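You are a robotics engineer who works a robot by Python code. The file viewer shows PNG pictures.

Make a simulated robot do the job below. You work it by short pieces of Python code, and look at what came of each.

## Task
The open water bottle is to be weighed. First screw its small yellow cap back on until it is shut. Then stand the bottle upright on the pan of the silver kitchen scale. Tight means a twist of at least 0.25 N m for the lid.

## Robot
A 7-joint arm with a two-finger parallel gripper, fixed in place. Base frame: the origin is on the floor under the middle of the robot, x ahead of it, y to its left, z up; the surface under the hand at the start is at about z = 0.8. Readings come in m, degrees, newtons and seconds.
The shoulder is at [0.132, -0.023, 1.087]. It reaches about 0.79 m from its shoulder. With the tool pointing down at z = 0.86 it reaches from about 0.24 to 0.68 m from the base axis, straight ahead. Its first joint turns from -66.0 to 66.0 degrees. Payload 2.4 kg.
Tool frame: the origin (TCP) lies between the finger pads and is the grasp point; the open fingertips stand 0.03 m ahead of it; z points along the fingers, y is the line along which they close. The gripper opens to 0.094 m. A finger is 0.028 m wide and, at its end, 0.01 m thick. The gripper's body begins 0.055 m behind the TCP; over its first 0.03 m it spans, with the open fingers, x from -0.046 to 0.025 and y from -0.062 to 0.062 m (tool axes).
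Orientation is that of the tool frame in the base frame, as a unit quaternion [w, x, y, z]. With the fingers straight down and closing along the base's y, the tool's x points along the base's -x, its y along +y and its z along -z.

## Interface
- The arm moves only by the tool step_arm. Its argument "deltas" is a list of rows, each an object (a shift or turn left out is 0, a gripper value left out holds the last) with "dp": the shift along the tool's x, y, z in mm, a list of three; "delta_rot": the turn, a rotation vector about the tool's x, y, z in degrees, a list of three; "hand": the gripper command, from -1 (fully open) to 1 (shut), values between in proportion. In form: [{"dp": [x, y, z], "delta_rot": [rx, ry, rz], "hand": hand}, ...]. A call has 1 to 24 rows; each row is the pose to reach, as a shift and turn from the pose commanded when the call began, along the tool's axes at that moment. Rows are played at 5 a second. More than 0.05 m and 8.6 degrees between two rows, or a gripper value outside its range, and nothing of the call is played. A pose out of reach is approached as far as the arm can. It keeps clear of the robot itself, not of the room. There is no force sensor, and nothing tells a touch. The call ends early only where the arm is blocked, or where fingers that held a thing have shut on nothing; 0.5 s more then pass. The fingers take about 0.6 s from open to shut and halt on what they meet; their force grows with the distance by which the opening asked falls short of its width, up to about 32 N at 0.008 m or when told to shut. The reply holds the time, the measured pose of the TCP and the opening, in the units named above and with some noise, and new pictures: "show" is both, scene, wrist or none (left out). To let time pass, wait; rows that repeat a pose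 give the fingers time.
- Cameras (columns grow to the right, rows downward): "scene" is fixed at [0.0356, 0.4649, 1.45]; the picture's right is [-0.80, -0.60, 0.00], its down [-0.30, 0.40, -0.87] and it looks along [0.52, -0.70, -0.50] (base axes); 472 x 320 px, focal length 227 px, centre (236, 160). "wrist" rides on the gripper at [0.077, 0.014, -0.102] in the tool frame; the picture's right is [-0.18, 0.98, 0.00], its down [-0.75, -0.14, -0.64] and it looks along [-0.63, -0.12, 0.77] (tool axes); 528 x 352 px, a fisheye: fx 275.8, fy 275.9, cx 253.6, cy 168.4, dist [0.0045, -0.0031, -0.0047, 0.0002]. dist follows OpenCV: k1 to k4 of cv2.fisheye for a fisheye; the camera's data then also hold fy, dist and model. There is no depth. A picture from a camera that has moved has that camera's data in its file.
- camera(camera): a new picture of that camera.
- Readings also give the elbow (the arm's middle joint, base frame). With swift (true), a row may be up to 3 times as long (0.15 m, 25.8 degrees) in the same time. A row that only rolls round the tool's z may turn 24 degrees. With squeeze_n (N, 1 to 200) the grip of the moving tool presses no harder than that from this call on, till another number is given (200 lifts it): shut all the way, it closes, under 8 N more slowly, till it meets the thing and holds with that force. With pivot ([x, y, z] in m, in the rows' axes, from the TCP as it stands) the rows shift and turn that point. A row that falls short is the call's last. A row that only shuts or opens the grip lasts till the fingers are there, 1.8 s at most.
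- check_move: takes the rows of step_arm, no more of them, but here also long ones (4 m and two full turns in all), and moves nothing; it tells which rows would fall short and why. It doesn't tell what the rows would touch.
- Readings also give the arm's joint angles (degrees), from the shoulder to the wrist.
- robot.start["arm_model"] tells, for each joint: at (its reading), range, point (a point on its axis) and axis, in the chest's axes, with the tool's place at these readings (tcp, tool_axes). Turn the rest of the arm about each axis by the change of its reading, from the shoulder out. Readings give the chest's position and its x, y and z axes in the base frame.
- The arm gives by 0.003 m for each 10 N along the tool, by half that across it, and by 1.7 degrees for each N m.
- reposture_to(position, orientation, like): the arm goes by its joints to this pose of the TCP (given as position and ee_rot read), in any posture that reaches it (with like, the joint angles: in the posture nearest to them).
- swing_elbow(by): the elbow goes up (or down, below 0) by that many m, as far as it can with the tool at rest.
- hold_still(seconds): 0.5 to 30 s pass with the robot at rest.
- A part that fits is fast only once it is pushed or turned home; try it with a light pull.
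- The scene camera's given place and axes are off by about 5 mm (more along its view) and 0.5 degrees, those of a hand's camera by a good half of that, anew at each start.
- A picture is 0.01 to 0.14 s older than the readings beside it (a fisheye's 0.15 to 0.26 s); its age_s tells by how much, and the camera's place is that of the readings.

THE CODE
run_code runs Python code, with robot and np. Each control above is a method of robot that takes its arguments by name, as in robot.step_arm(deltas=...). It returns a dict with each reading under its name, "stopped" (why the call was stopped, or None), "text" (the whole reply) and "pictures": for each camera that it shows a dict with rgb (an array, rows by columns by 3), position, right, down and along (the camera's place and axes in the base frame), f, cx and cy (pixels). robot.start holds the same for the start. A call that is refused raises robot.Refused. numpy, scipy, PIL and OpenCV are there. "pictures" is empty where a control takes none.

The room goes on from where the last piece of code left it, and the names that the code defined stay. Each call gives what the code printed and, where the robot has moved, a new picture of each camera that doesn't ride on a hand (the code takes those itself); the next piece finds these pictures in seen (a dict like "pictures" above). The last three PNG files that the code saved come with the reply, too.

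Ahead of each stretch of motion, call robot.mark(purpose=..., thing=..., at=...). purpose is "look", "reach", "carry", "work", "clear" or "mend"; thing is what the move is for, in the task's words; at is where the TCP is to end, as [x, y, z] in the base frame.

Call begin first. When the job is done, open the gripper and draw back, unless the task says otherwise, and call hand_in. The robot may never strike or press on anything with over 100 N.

Request:
begin()

```text
The code runs in /workdir/runs/start0.
time_s: 0.0
position: [0.423, 0.0766, 1.2371]
ee_rot: [0.0, 0.0, 1.0, 0.0]
opening: 0.0938
joint angles: [10.0, -28.8, 2.5, 87.8, 0.0, 89.7, 18.8]
elbow: [0.1698, -0.0121, 1.4109]
chest position: [0.0011, 0.0004, 1.1191]
chest axes: [[1.0, 0.0004, 0.0], [-0.0004, 1.0, 0.0], [0.0, 0.0, 1.0]]
at 0 s; pictures: scene
```

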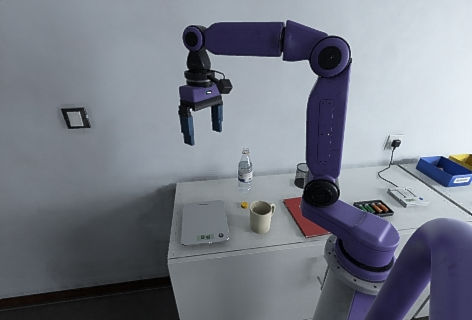

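```python
import numpy as np, cv2
from PIL import Image
print(robot.start.keys())
print(robot.start['arm_model'])
print(robot.start['text'])
r=robot.camera(camera='scene'); s=r['pictures']['scene']
r2=robot.camera(camera='wrist'); w=r2['pictures']['wrist']
print({k:v for k,v in s.items() if k!='rgb'})
print({k:v for k,v in w.items() if k!='rgb'})
Image.fromarray(s['rgb']).resize((1416,960),Image.LANCZOS).save('s.png')
Image.fromarray(s['rgb'][130:260,160:340]).resize((1440,1040),Image.BICUBIC).save('s2.png')
Image.fromarray(w['rgb']).resize((1584,1056),Image.LANCZOS).save('w.png')
```

```text
dict_keys(['stopped', 'text', 'time_s', 'position', 'ee_rot', 'opening', 'joint angles', 'elbow', 'chest position', 'chest axes', 'pictures', 'arm_model'])
{'at': [9.98, -28.8, 2.48, 87.79, -0.01, 89.72, 18.8], 'range': [[-64.0, 64.0], [-129.0, 129.0], [-84.0, 118.0], [2.0, 147.0], [-164.0, 164.0], [-115.0, 115.0], [-172.0, 172.0]], 'point': [[0.0, 0.0, -0.113], [0.132, -0.0232, -0.033], [0.132, -0.0232, 0.0], [0.169, -0.0106, 0.2898], [0.2505, 0.0172, 0.3159], [0.4235, 0.0761, 0.315], [0.4235, 0.0761, 0.252]], 'axis': [[0.0, 0.0, -1.0], [0.0, 0.0, -1.0], [-0.3226, 0.9465, 0.0], [-0.3226, 0.9465, 0.0], [0.9465, 0.3226, -0.0049], [-0.3226, 0.9465, -0.0001], [0.0001, -0.0001, -1.0]], 'slides': [False, False, False, False, False, False, False], 'tcp': [0.4236, 0.0761, 0.117], 'tool_axes': [[-1.0, -0.0004, -0.0001], [-0.0004, 1.0, -0.0001], [0.0001, -0.0001, -1.0]]}
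time_s: 0.0
position: [0.423, 0.0766, 1.2371]
ee_rot: [0.0, 0.0, 1.0, 0.0]
opening: 0.0938
joint angles: [10.0, -28.8, 2.5, 87.8, 0.0, 89.7, 18.8]
elbow: [0.1698, -0.0121, 1.4109]
chest position: [0.0011, 0.0004, 1.1191]
chest axes: [[1.0, 0.0004, 0.0], [-0.0004, 1.0, 0.0], [0.0, 0.0, 1.0]]
{'position': array([0.0356, 0.4649, 1.45  ]), 'right': array([-0.8022, -0.5971,  0.    ]), 'down': array([-0.2976,  0.3999, -0.8669]), 'along': array([ 0.5176, -0.6954, -0.4985]), 'f': 227.2, 'cx': 236.0, 'cy': 160.0, 'age_s': 0.103}
{'position': array([0.3458, 0.0904, 1.3373]), 'right': array([0.1843, 0.9829, 0.0016]), 'down': array([ 0.7539, -0.1424,  0.6413]), 'along': array([ 0.6306, -0.117 , -0.7672]), 'f': 275.8, 'cx': 253.6, 'cy': 168.4, 'fy': 275.9, 'dist': array([ 0.0045, -0.0031, -0.0047,  0.0002]), 'model': 'fisheye', 'age_s': 0.214}
at 0 s; pictures: s.png, s2.png, w.png
```

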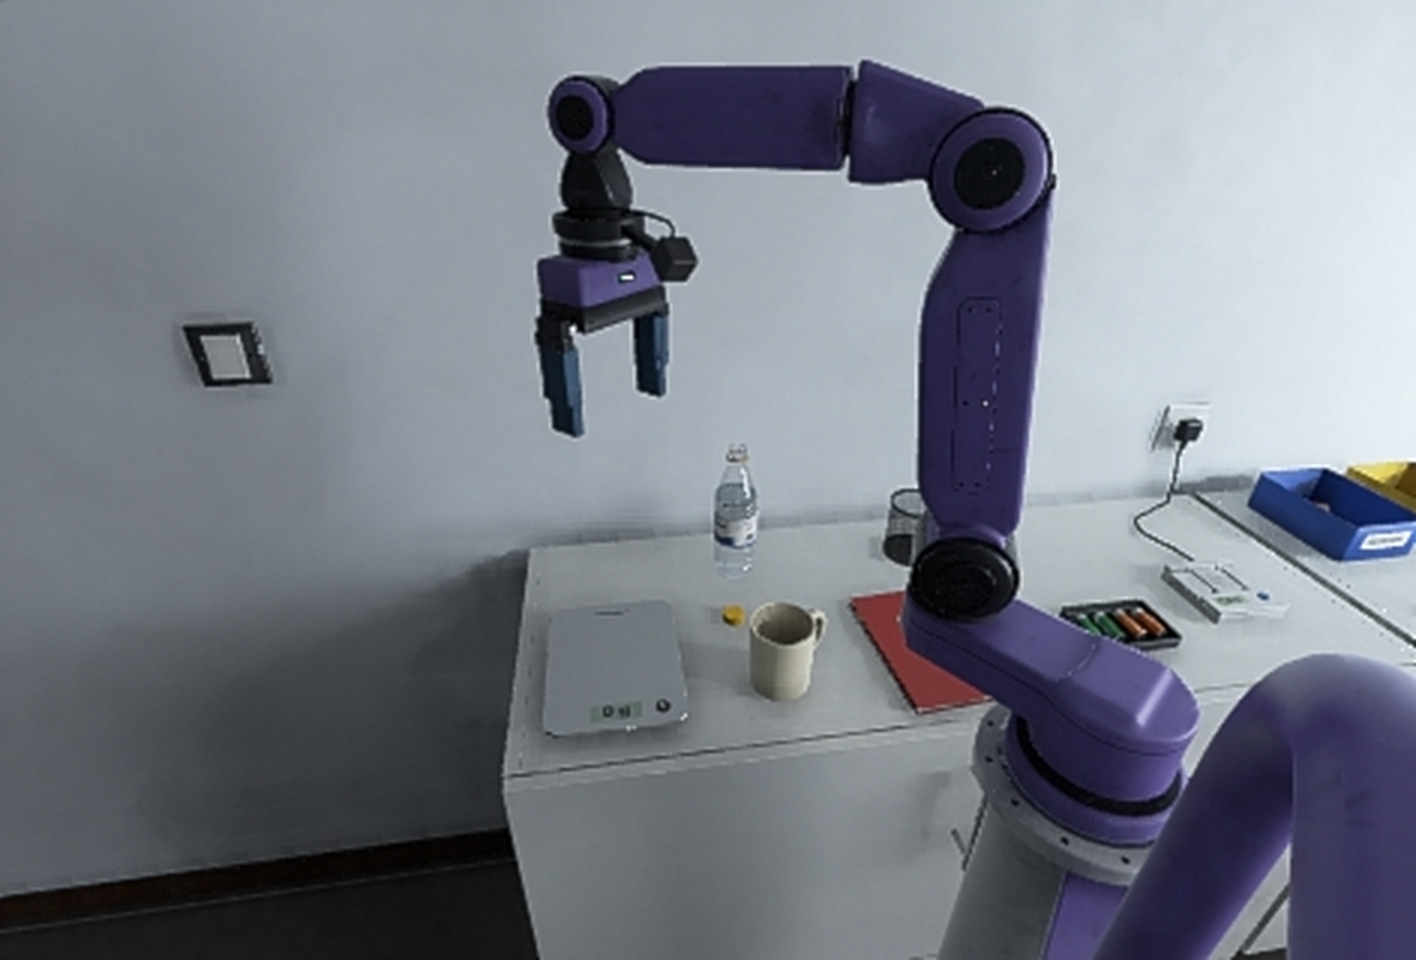

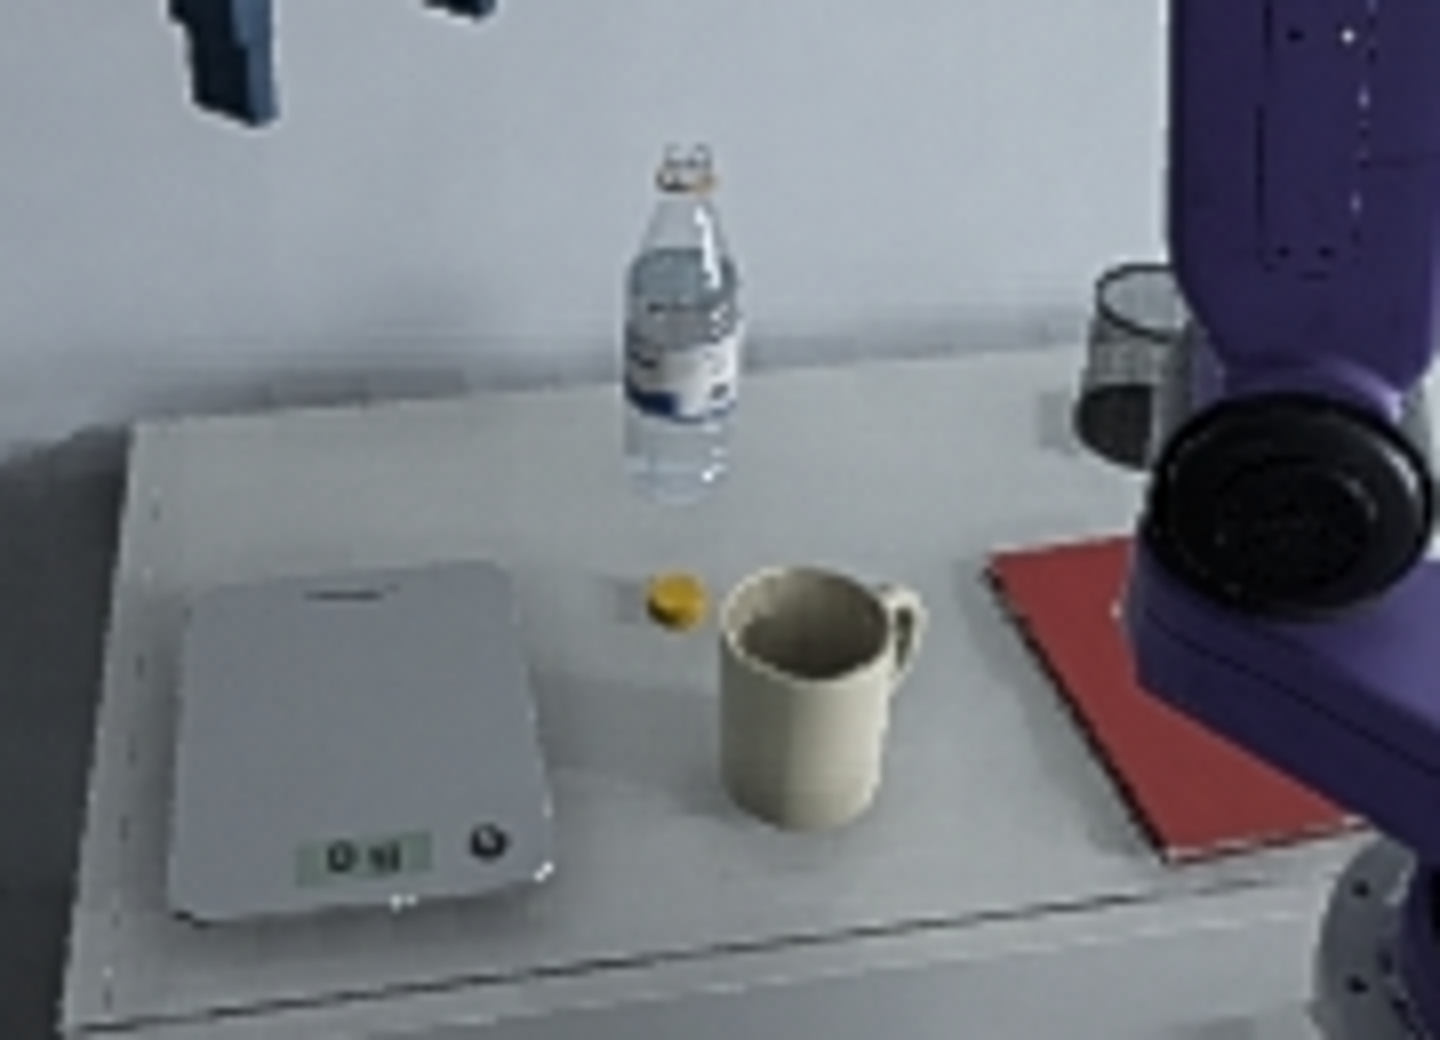

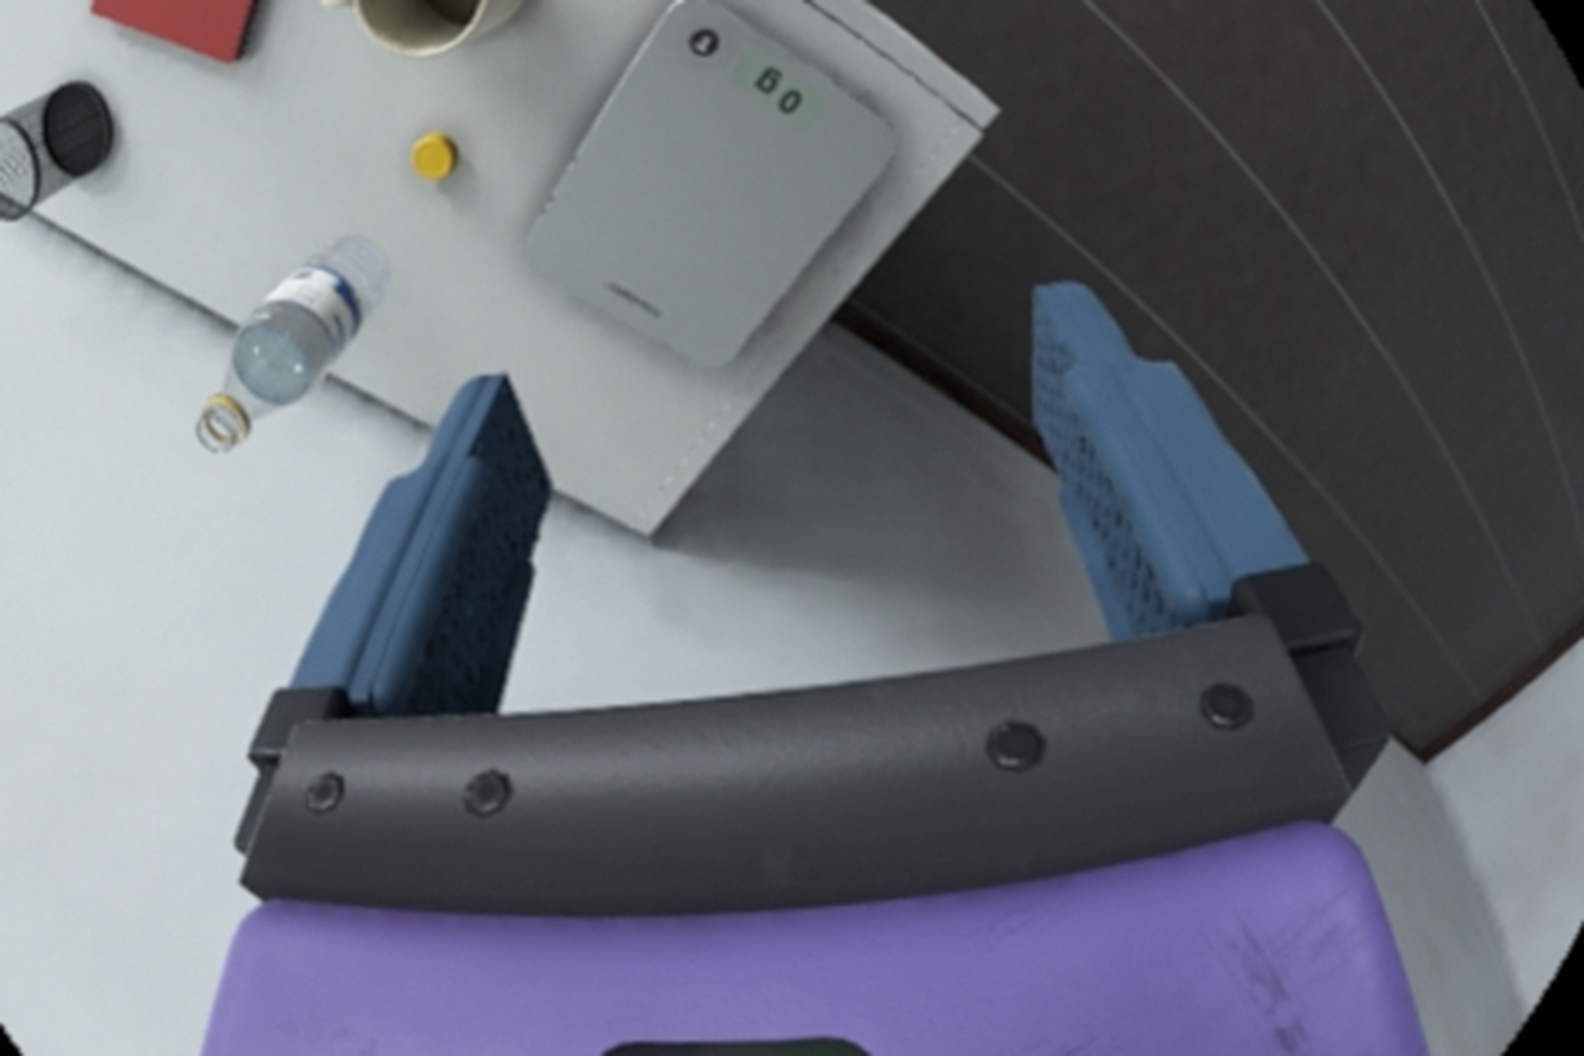

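```python
from scipy.spatial.transform import Rotation as Rot
from scipy.optimize import least_squares
def ray(p,u,v):
    if p.get('model')=='fisheye':
        K=np.array([[p['f'],0,p['cx']],[0,p['fy'],p['cy']],[0,0,1.]])
        xy=cv2.fisheye.undistortPoints(np.array([[[u,v]]],float),K,np.array(p['dist'],float))[0,0]
    else:
        xy=np.array([(u-p['cx'])/p['f'],(v-p['cy'])/p['f']])
    d=xy[0]*p['right']+xy[1]*p['down']+p['along']
    return np.array(p['position']),d/np.linalg.norm(d)
def proj(p,X):
    X=np.atleast_2d(X)-p['position']
    c=np.stack([X@p['right'],X@p['down'],X@p['along']],1)
    if p.get('model')=='fisheye':
        r=np.hypot(c[:,0],c[:,1]); th=np.arctan2(r,c[:,2]); k=p['dist']
        td=th*(1+k[0]*th**2+k[1]*th**4+k[2]*th**6+k[3]*th**8)
        return np.stack([p['cx']+p['f']*td*c[:,0]/r,p['cy']+p['fy']*td*c[:,1]/r],1)
    return np.stack([p['cx']+p['f']*c[:,0]/c[:,2],p['cy']+p['f']*c[:,1]/c[:,2]],1)
def onz(p,u,v,z):
    o,d=ray(p,u,v); return o+d*(z-o[2])/d[2]
def tri(obs):
    A=np.zeros((3,3));b=np.zeros(3);R=[]
    for p,u,v in obs:
        o,d=ray(p,u,v);M=np.eye(3)-np.outer(d,d);A+=M;b+=M@o;R.append((o,M))
    X=np.linalg.solve(A,b)
    return X,[round(float(np.linalg.norm(M@(X-o))),4) for o,M in R]
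def avg(cam,n=8):
    ps=[robot.camera(camera=cam)['pictures'][cam] for i in range(n)]
    p=dict(ps[-1]); p['rgb']=np.mean([q['rgb'].astype(float) for q in ps],0).round().astype(np.uint8)
    for k in ['position','right','down','along']: p[k]=np.mean([q[k] for q in ps],0)
    return p
def crop(p,u0,v0,u1,v1,name,sc=None,pts=None,grid=True,gain=None):
    im=p['rgb'][v0:v1,u0:u1]
    if sc is None: sc=int(min(1400/(u1-u0),1100/(v1-v0)))
    if gain: 
        lo,hi=np.percentile(im,0.5),np.percentile(im,99.5); im=np.clip((im-lo)/(hi-lo)*255,0,255).astype(np.uint8)
    im=cv2.resize(im,None,fx=sc,fy=sc,interpolation=cv2.INTER_CUBIC).copy()
    if grid:
        st=10 if (u1-u0)<=200 else 20
        if (u1-u0)<=60: st=5
        for u in range((u0//st+1)*st,u1,st):
            x=int((u-u0+.5)*sc); cv2.line(im,(x,0),(x,12),(255,0,0),1); cv2.putText(im,str(u),(x-14,26),0,.45,(255,0,0),1)
        for v in range((v0//st+1)*st,v1,st):
            y=int((v-v0+.5)*sc); cv2.line(im,(0,y),(12,y),(255,0,0),1); cv2.putText(im,str(v),(14,y+5),0,.45,(255,0,0),1)
    if pts is not None:
        for u,v in pts: cv2.circle(im,(int(round((u-u0+.5)*sc)),int(round((v-v0+.5)*sc))),1,(255,0,255),-1)
    Image.fromarray(im).save(name); return sc
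S0=avg('scene'); W0=avg('wrist')
print(crop(S0,225,140,285,215,'a.png'), crop(W0,55,35,165,160,'b.png'))
print(robot.camera(camera='scene')['text'])
```

```text
14 8
taken
at 0 s; pictures: a.png, b.png
```

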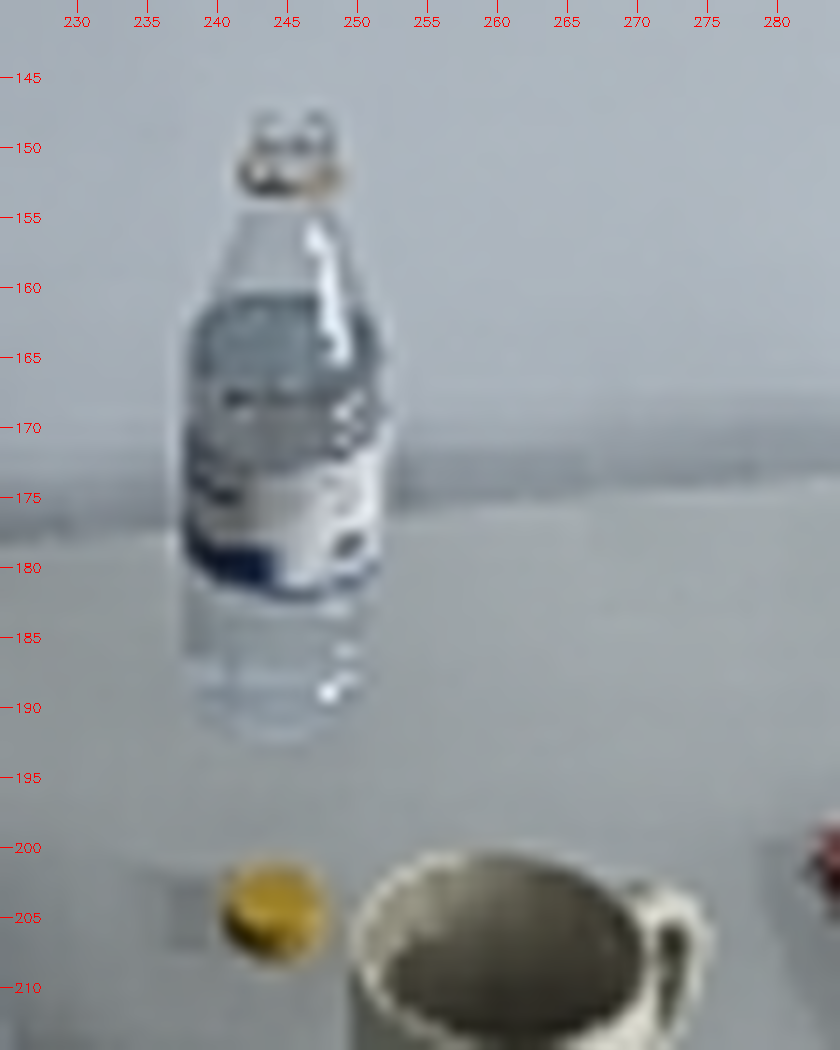

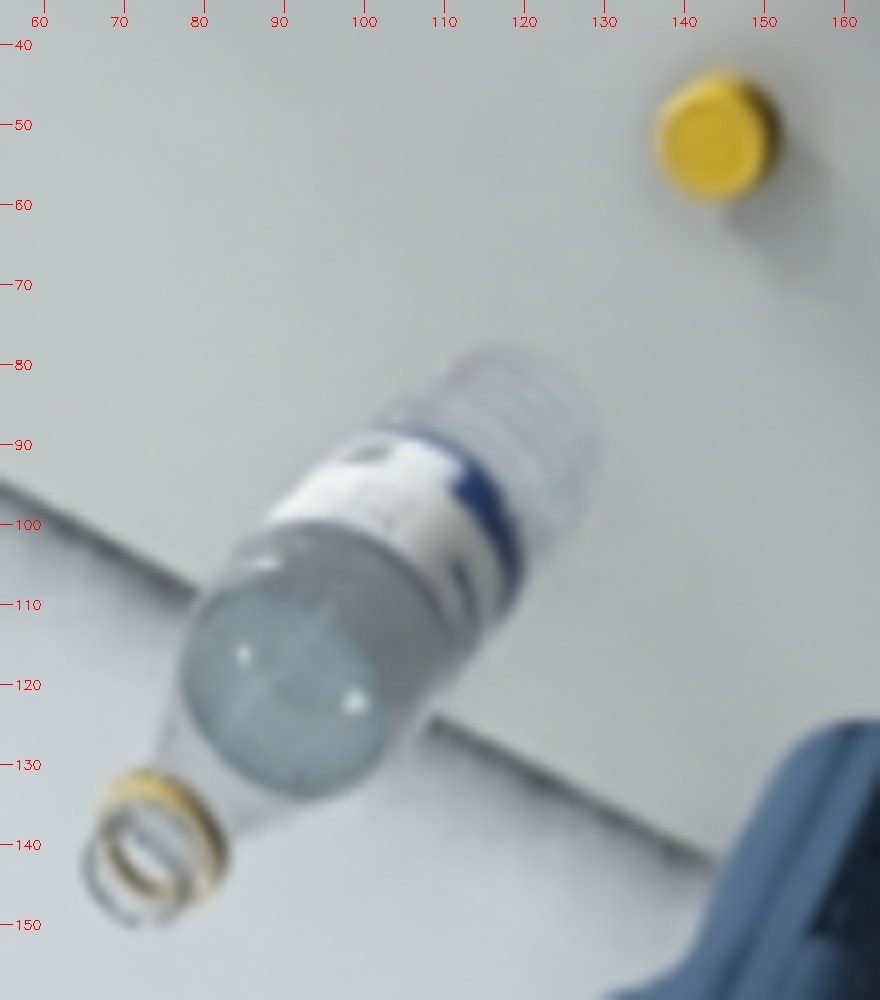

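```python
print('cap top',tri([(S0,244.2,203.6),(W0,143.5,52.6)]))
print('mouth',tri([(S0,245.5,148.7),(W0,71.5,143.3)]))
print('ring',tri([(S0,245.3,151.8),(W0,75,139.3)]))
print('water',tri([(S0,244.8,164.3),(W0,90,121)]))
print('base',tri([(S0,244.2,188.5),(W0,118,90)]))
def s2(x,y): return (160+x/8-.5,130+y/8-.5)
def w3(x,y): return ((x+.5)/3-.5,(y+.5)/3-.5)
print('button',tri([(S0,*s2(488,842)),(W0,*w3(704,42))]))
print('logo',tri([(S0,*s2(348,596)),(W0,*w3(634,300))]))
print('table corner back',tri([(S0,*s2(133,422)),(W0,*w3(651,537))]))
print('table corner front',tri([(S0,*s2(70,1030)),(W0,*w3(985,130))]))
print('book corner',tri([(S0,*s2(985,556)),(W0,*w3(236,61))]))
for c in [(520,255),(720,372),(902,135),(690,-12)]: print('scale',onz(W0,*w3(*c),0.82))
for c in [(190,590),(505,560),(555,885),(165,925)]: print('scale',onz(S0,*s2(*c),0.82))
print('mug',onz(S0,*s2(805,622),0.9),onz(S0,*s2(800,775),0.8), onz(S0,*s2(915,605),0.88))
print('wall',onz(W0,*w3(30,215),.8),onz(W0,*w3(651,537),.8))
```

```text
cap top (array([ 0.44032694, -0.14284145,  0.8225524 ]), [0.0042, 0.0042])
mouth (array([ 0.49792663, -0.22685045,  1.02721952]), [0.0035, 0.0035])
ring (array([ 0.5013457 , -0.23193676,  1.00982599]), [0.0041, 0.0041])
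water (array([ 0.50440381, -0.23662648,  0.94594339]), [0.0051, 0.0051])
base (array([ 0.5029941 , -0.23374317,  0.81766588]), [0.0047, 0.0047])
button (array([0.41036699, 0.04688967, 0.82670572]), [0.0032, 0.0032])
logo (array([ 0.57538396, -0.03823878,  0.82136184]), [0.0043, 0.0043])
table corner back (array([ 0.81057366, -0.09251441,  0.79876673]), [0.0049, 0.0049])
table corner front (array([0.4962287 , 0.21124894, 0.80793475]), [0.0011, 0.0011])
book corner (array([ 0.32301223, -0.25420773,  0.83157263]), [0.0027, 0.0027])
scale [ 0.5210499  -0.10937871  0.82      ]
scale [0.64102048 0.00510473 0.82      ]
scale [0.48880889 0.15400972 0.82      ]
scale [0.37351262 0.04314399 0.82      ]
scale [0.65009974 0.00854063 0.82      ]
scale [ 0.53349887 -0.10834031  0.82      ]
scale [0.3785605  0.04529474 0.82      ]
scale [0.49731529 0.1597905  0.82      ]
mug [ 0.33582797 -0.082548    0.9       ] [ 0.33622106 -0.08875551  0.8       ] [ 0.31161172 -0.14320457  0.88      ]
wall [ 0.34414334 -0.55721944  0.8       ] [ 0.80402707 -0.09375885  0.8       ]
at 0 s; pictures: none, as the robot has not moved
```

```python
for i in range(4):
    r=robot.camera(camera='wrist'); p=r['pictures']['wrist']; print({k:v for k,v in r.items() if k!='pictures'},p['position'],p['right'],p['along'])
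crop(S0,170,15,245,150,'a.png',gain=True)
crop(W0,260,80,528,280,'b.png',gain=True)
crop(S0,0,230,200,320,'c.png',gain=True)
```

```text
{'stopped': None, 'text': 'taken', 'taken': ''} [0.3458 0.0904 1.3373] [0.1843 0.9829 0.0016] [ 0.6306 -0.117  -0.7672]
{'stopped': None, 'text': 'taken', 'taken': ''} [0.3458 0.0904 1.3373] [0.1843 0.9829 0.0016] [ 0.6306 -0.117  -0.7672]
{'stopped': None, 'text': 'taken', 'taken': ''} [0.3458 0.0904 1.3373] [0.1843 0.9829 0.0016] [ 0.6306 -0.117  -0.7672]
{'stopped': None, 'text': 'taken', 'taken': ''} [0.3458 0.0904 1.3373] [0.1843 0.9829 0.0016] [ 0.6306 -0.117  -0.7672]
at 0 s; pictures: a.png, b.png, c.png
```

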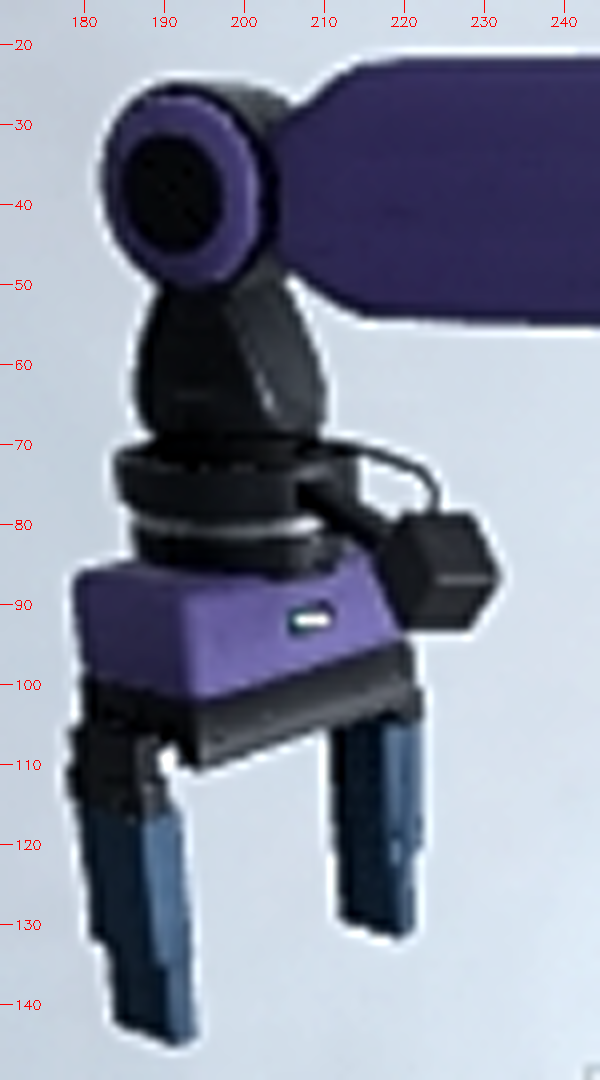

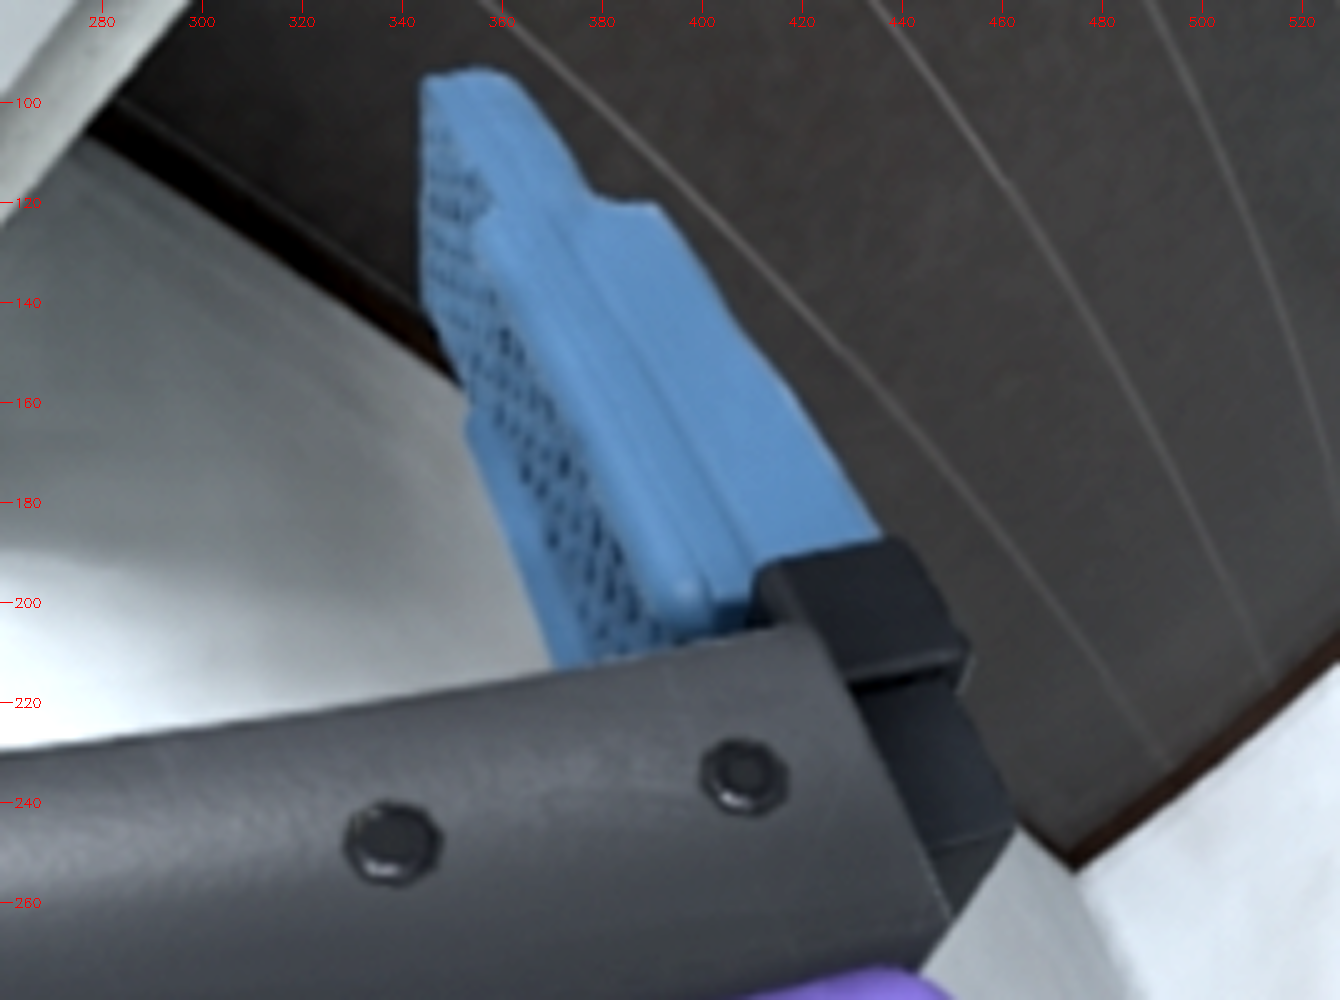

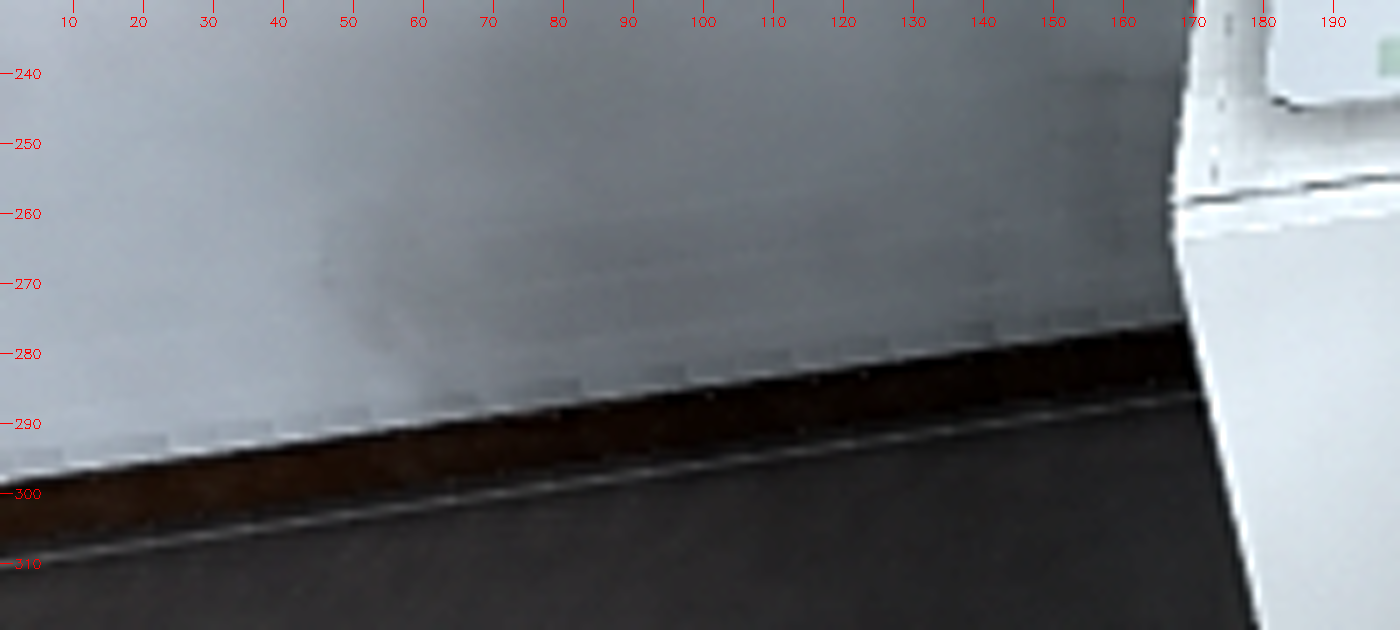

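```python
B=np.array([0.502,-0.232])
n=np.array([0.709,-0.705])
for p,u,v in [(S0,2,308),(S0,168,285.5),(W0,283,101),(W0,343,143),(W0,474,249)]:
    X=onz(p,u,v,0); print(X,(X[:2]-B)@n)
def Rdown(psi):
    return Rot.from_euler('z',psi,degrees=True)*Rot.from_quat([0,1,0,0])
def q2R(q): return Rot.from_quat([q[1],q[2],q[3],q[0]])
cmd={'p':np.array([0.4236,0.0761,1.236]),'R':Rdown(0),'psi':0.}
def rows_from(poses):
    rows=[];prev=np.zeros(3)
    for p,R,h in poses:
        dp=cmd['R'].inv().apply(np.array(p)-cmd['p'])*1000
        rv=(cmd['R'].inv()*R).as_rotvec(degrees=True)
        a=np.linalg.norm(rv)
        if a>1e-6:
            alt=rv*(a-360)/a
            if np.linalg.norm(alt-prev)<np.linalg.norm(rv-prev): rv=alt
        prev=rv
        row={'dp':[float(x) for x in dp],'delta_rot':[float(x) for x in rv]}
        if h is not None: row['hand']=float(h)
        rows.append(row)
    return rows
log=[]
def yaw_of(R):
    M=(R*Rot.from_quat([0,1,0,0]).inv()); 
    z=R.apply([0,0,1]); x=M.apply([1,0,0])
    return np.degrees(np.arctan2(x[1],x[0])),np.degrees(z[:2])
def go(poses,show='none',**kw):
    rows=rows_from(poses)
    if show!='none': kw['show']=show
    r=robot.step_arm(deltas=rows,**kw)
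    cmd['p']=np.array(poses[-1][0],float);cmd['R']=poses[-1][1]
    log.append((cmd['p'].copy(),cmd['R'],r))
    print(r['text']); print('stopped',r['stopped'],'| err mm',np.round((np.array(r['position'])-cmd['p'])*1000,1),'yaw,tilt',yaw_of(q2R(r['ee_rot'])))
    return r
def hand_for(w): return 1-2*w/0.094
def ease(n):
    t=np.arange(1,n+1)/n
    return t*t*(3-2*t)
def steps(poses):
    P=np.array([cmd['p']]+[p for p,R,h in poses]);Rs=[cmd['R']]+[R for p,R,h in poses]
    print('mm',np.round(np.linalg.norm(np.diff(P,axis=0),axis=1)*1000),'deg',[round(np.degrees((a.inv()*b).magnitude()),1) for a,b in zip(Rs,Rs[1:])])
# camera in the tool
R0=Rdown(0)
camR_t=R0.inv().as_matrix()@np.stack([W0['right'],W0['down'],W0['along']],1); cam_t=np.array([0.077,0.014,-0.102])
def fakecam(p,R):
    M=R.as_matrix()@camR_t; q=dict(W0); q.update(position=np.array(p)+R.apply(cam_t),right=M[:,0],down=M[:,1],along=M[:,2]); return q
for p,psi in [((0.44,-0.13,1.05),-60),((0.44,-0.12,1.08),-60),((0.44,-0.14,1.0),-60),((0.44,-0.143,0.88),-60)]:
    print(p,psi,proj(fakecam(p,Rdown(psi)),[[.44,-.143,.815],[.502,-.232,1.02],[.502,-.232,0.8]]).round())
tgt=np.array([0.44,-0.13,1.05])
poses=[(cmd['p']+(tgt-cmd['p'])*e,Rdown(-60*e),None) for e in ease(11)]
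steps(poses)
print(robot.check_move(deltas=rows_from(poses+[((0.44,-0.143,0.833),Rdown(-60),None)]))['text'])
```

```text
[1.60390194 0.71047831 0.        ] 0.1168012693850479
[0.91582865 0.02605986 0.        ] 0.11147230987070077
[1.01212821 0.12777341 0.        ] 0.10804064572818017
[ 1.34804544e+00  4.58144376e-01 -2.22044605e-16] 0.11329442870412618
[3.266057   2.37849775 0.        ] 0.11931549557134175
(0.44, -0.13, 1.05) -60 [[250.  49.]
 [283. 245.]
 [270. 116.]]
(0.44, -0.12, 1.08) -60 [[248.  50.]
 [276. 225.]
 [267. 112.]]
(0.44, -0.14, 1.0) -60 [[253.  52.]
 [293. 294.]
 [275. 128.]]
(0.44, -0.143, 0.88) -60 [[254.  97.]
 [306. 461.]
 [285. 193.]]
mm [ 6. 18. 27. 33. 37. 38. 37. 33. 27. 18.  6.] deg [np.float64(1.4), np.float64(3.8), np.float64(5.7), np.float64(7.1), np.float64(7.9), np.float64(8.2), np.float64(7.9), np.float64(7.1), np.float64(5.7), np.float64(3.8), np.float64(1.4)]
every row is in reach
at 0 s; pictures: scene
```

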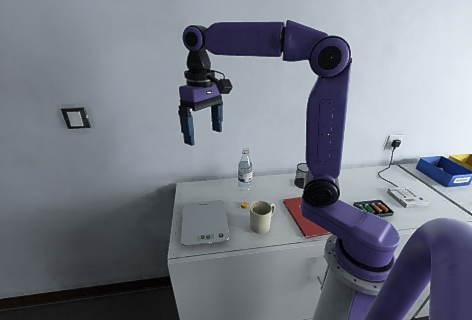

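```python
tgt=np.array([0.437,-0.128,1.11])
print(proj(fakecam(tgt,Rdown(-60)),[[.44,-.143,.815],[.502,-.232,1.02],[.502,-.232,0.8]]).round())
p0=cmd['p'].copy()
poses=[(p0+(tgt-p0)*e,Rdown(-60*e),hand_for(0.094+(0.056-0.094)*e)) for e in ease(11)]
robot.mark(purpose='reach',thing='small yellow cap',at=[0.44,-0.143,0.835])
r=go(poses)
W1=avg('wrist');S1=avg('scene');W1['cmd']=(cmd['p'].copy(),cmd['R']);W1['r']=r
W0['cmd']=(np.array([0.4236,0.0761,1.236]),Rdown(0));W0['r']=robot.start
print({k:v for k,v in W1.items() if k in('position','right','down','along')})
print({k:v for k,v in fakecam(r['position'],q2R(r['ee_rot'])).items() if k in('position','right','down','along')})
crop(W1,0,0,528,352,'w.png',sc=3)
crop(W1,225,25,325,235,'a.png')
```

```text
[[252.  40.]
 [280. 197.]
 [270. 100.]]
time_s: 2.7
position: [0.4349, -0.1282, 1.1094]
ee_rot: [0.001, 0.499, 0.867, 0.002]
opening: 0.0559
joint angles: [24.5, -11.1, 8.4, 108.1, 0.3, 63.4, 46.3]
elbow: [0.1886, -0.0715, 1.4031]
joints allow a turn about the tool's z of: [130.0, -230.0]
chest position: [0.0011, 0.0004, 1.1191]
chest axes: [[1.0, 0.0, 0.0], [0.0, 1.0, 0.0], [0.0, 0.0, 1.0]]
stopped None | err mm [-2.1 -0.2 -0.6] yaw,tilt (np.float64(-59.84494050210352), array([0.21356483, 0.14142229]))
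{'position': array([ 0.4103, -0.0553,  1.2103]), 'right': array([0.942 , 0.3356, 0.005 ]), 'down': array([ 0.2549, -0.7253,  0.6394]), 'along': array([ 0.2182, -0.6011, -0.7688])}
{'position': array([ 0.40794473, -0.05483955,  1.21148162]), 'right': array([0.942451  , 0.33438348, 0.00593831]), 'down': array([ 0.25319741, -0.72498954,  0.64046069]), 'along': array([ 0.21847111, -0.60213994, -0.76787959])}
at 3 s; pictures: scene, w.png, a.png
```

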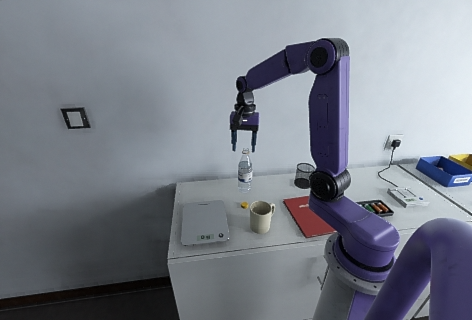

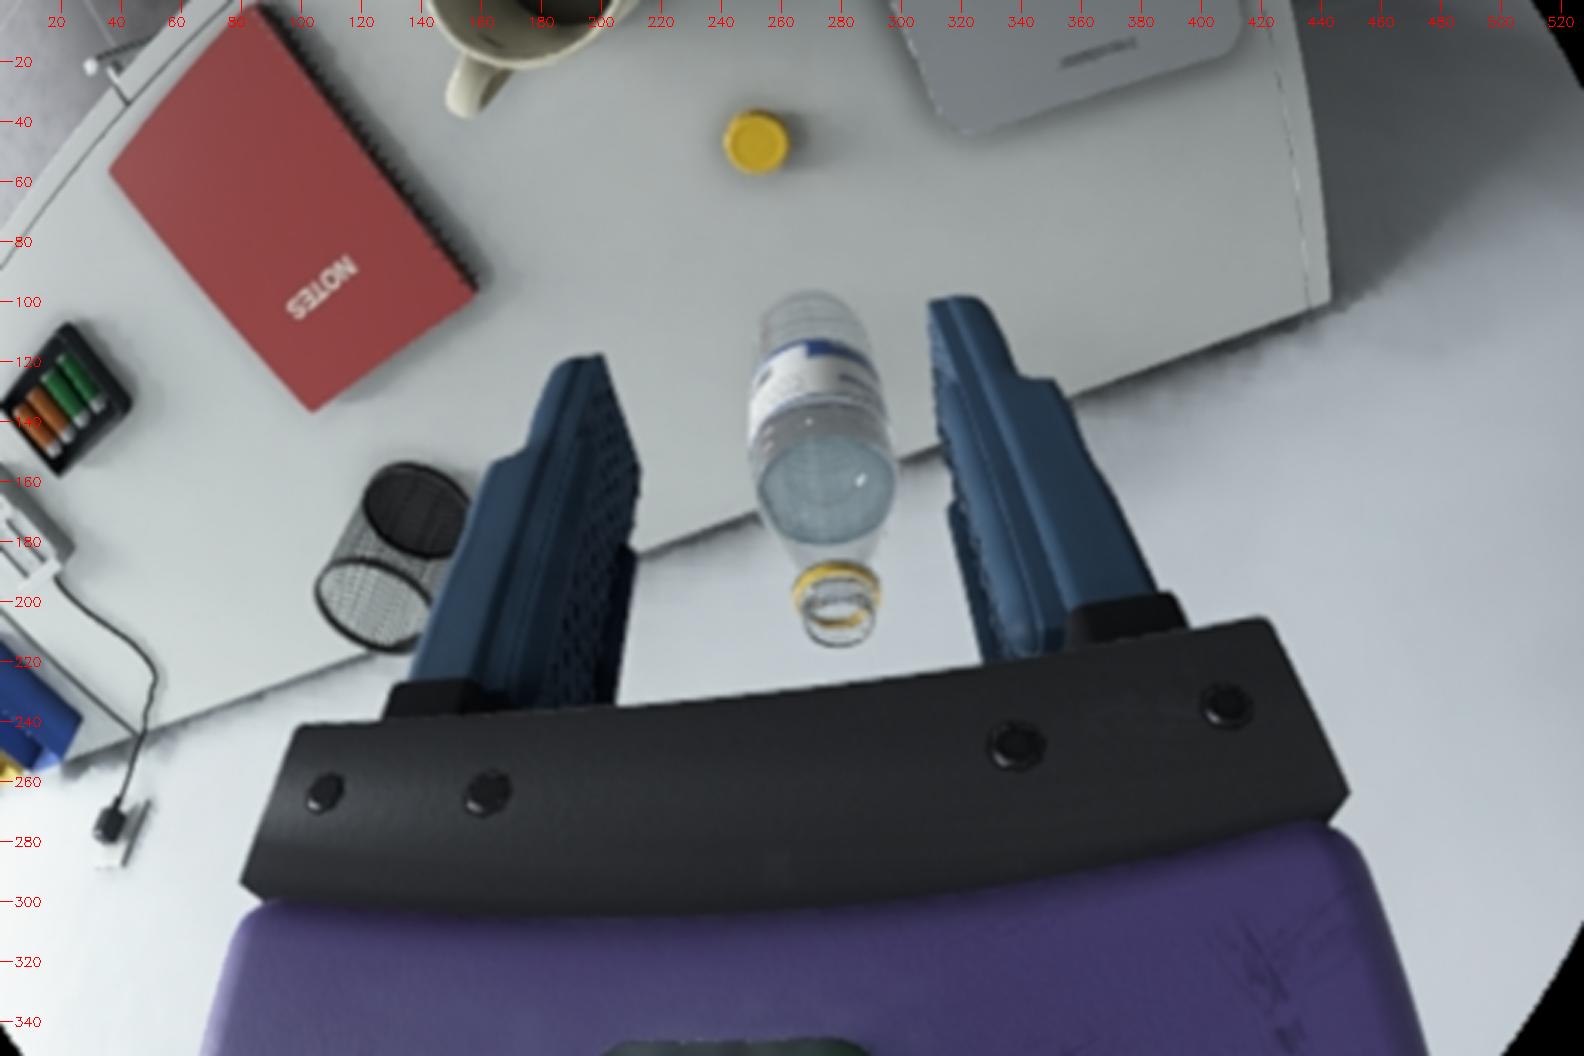

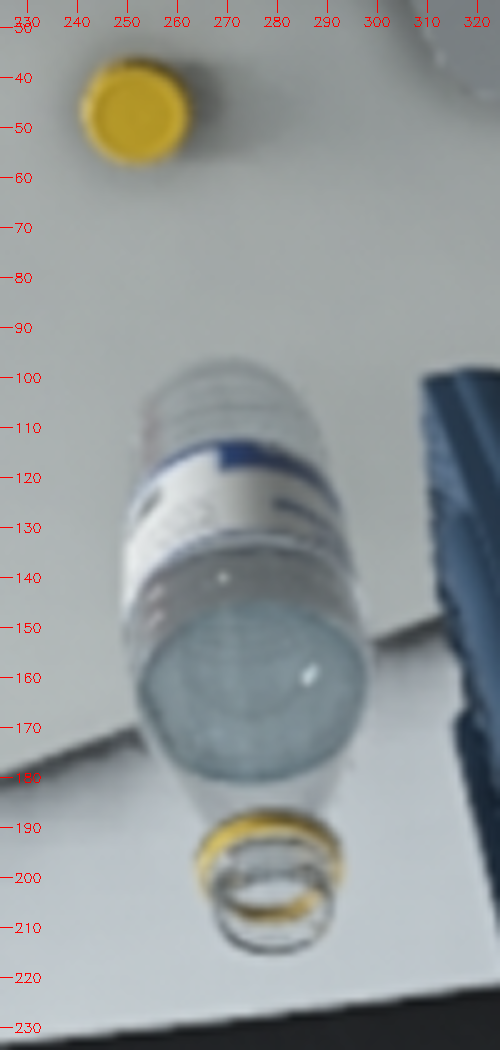

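```python
crop(W1,255,180,305,222,'a.png',gain=True)
crop(W1,232,28,272,66,'b.png')
crop(W0,58,124,92,156,'c.png',gain=True)
print('cap',tri([(W0,143.5,52.6),(W1,251.4,47.5)]))
print('mouth',tri([(W0,71.5,143.3),(W1,279.2,206.7)]))
print('ring',tri([(W0,75,139.3),(W1,278.4,197.7)]))
print('water',tri([(W0,90,121),(W1,275,162.5)]))
print('book',tri([(W0,*w3(236,61)),(W1,*w3(477,291))]))
print('corner',tri([(W0,*w3(651,537)),(W1,*w3(1331,299))]))
print('logo',tri([(W0,*w3(634,300)),(W1,*w3(1098,54))]))
am=robot.start['arm_model']
def fk(q):
    T=np.eye(4)
    for qi,a,pt,ax in zip(q,am['at'],am['point'],am['axis']):
        ax=np.array(ax)/np.linalg.norm(ax);R=Rot.from_rotvec(ax*np.radians(qi-a)).as_matrix();M=np.eye(4);M[:3,:3]=R;M[:3,3]=np.array(pt)-R@np.array(pt);T=T@M
    return T[:3,:3]@am['tcp']+T[:3,3]+[0,0,1.12],Rot.from_matrix(T[:3,:3]@np.array(am['tool_axes']).T)
p,R=fk(r['joint angles']);print(p,yaw_of(R), r['joint angles'])
```

```text
cap (array([ 0.44442979, -0.15958864,  0.79155428]), [0.0016, 0.0016])
mouth (array([ 0.49986995, -0.23441147,  1.02632827]), [0.0031, 0.0031])
ring (array([ 0.51740324, -0.26965831,  0.97751633]), [0.0026, 0.0026])
water (array([ 0.51425722, -0.26328422,  0.91986371]), [0.0022, 0.0022])
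book (array([ 0.31862059, -0.29717067,  0.77250853]), [0.0002, 0.0002])
corner (array([ 0.80758144, -0.09531462,  0.79893192]), [0.0021, 0.0021])
logo (array([ 0.58082683, -0.04454815,  0.80685544]), [0.0026, 0.0026])
[ 0.43488373 -0.12923341  1.10999948] (np.float64(-59.83285511381551), array([0.15402265, 0.24137683])) [24.5, -11.1, 8.4, 108.1, 0.3, 63.4, 46.3]
at 3 s; pictures: a.png, b.png, c.png
```

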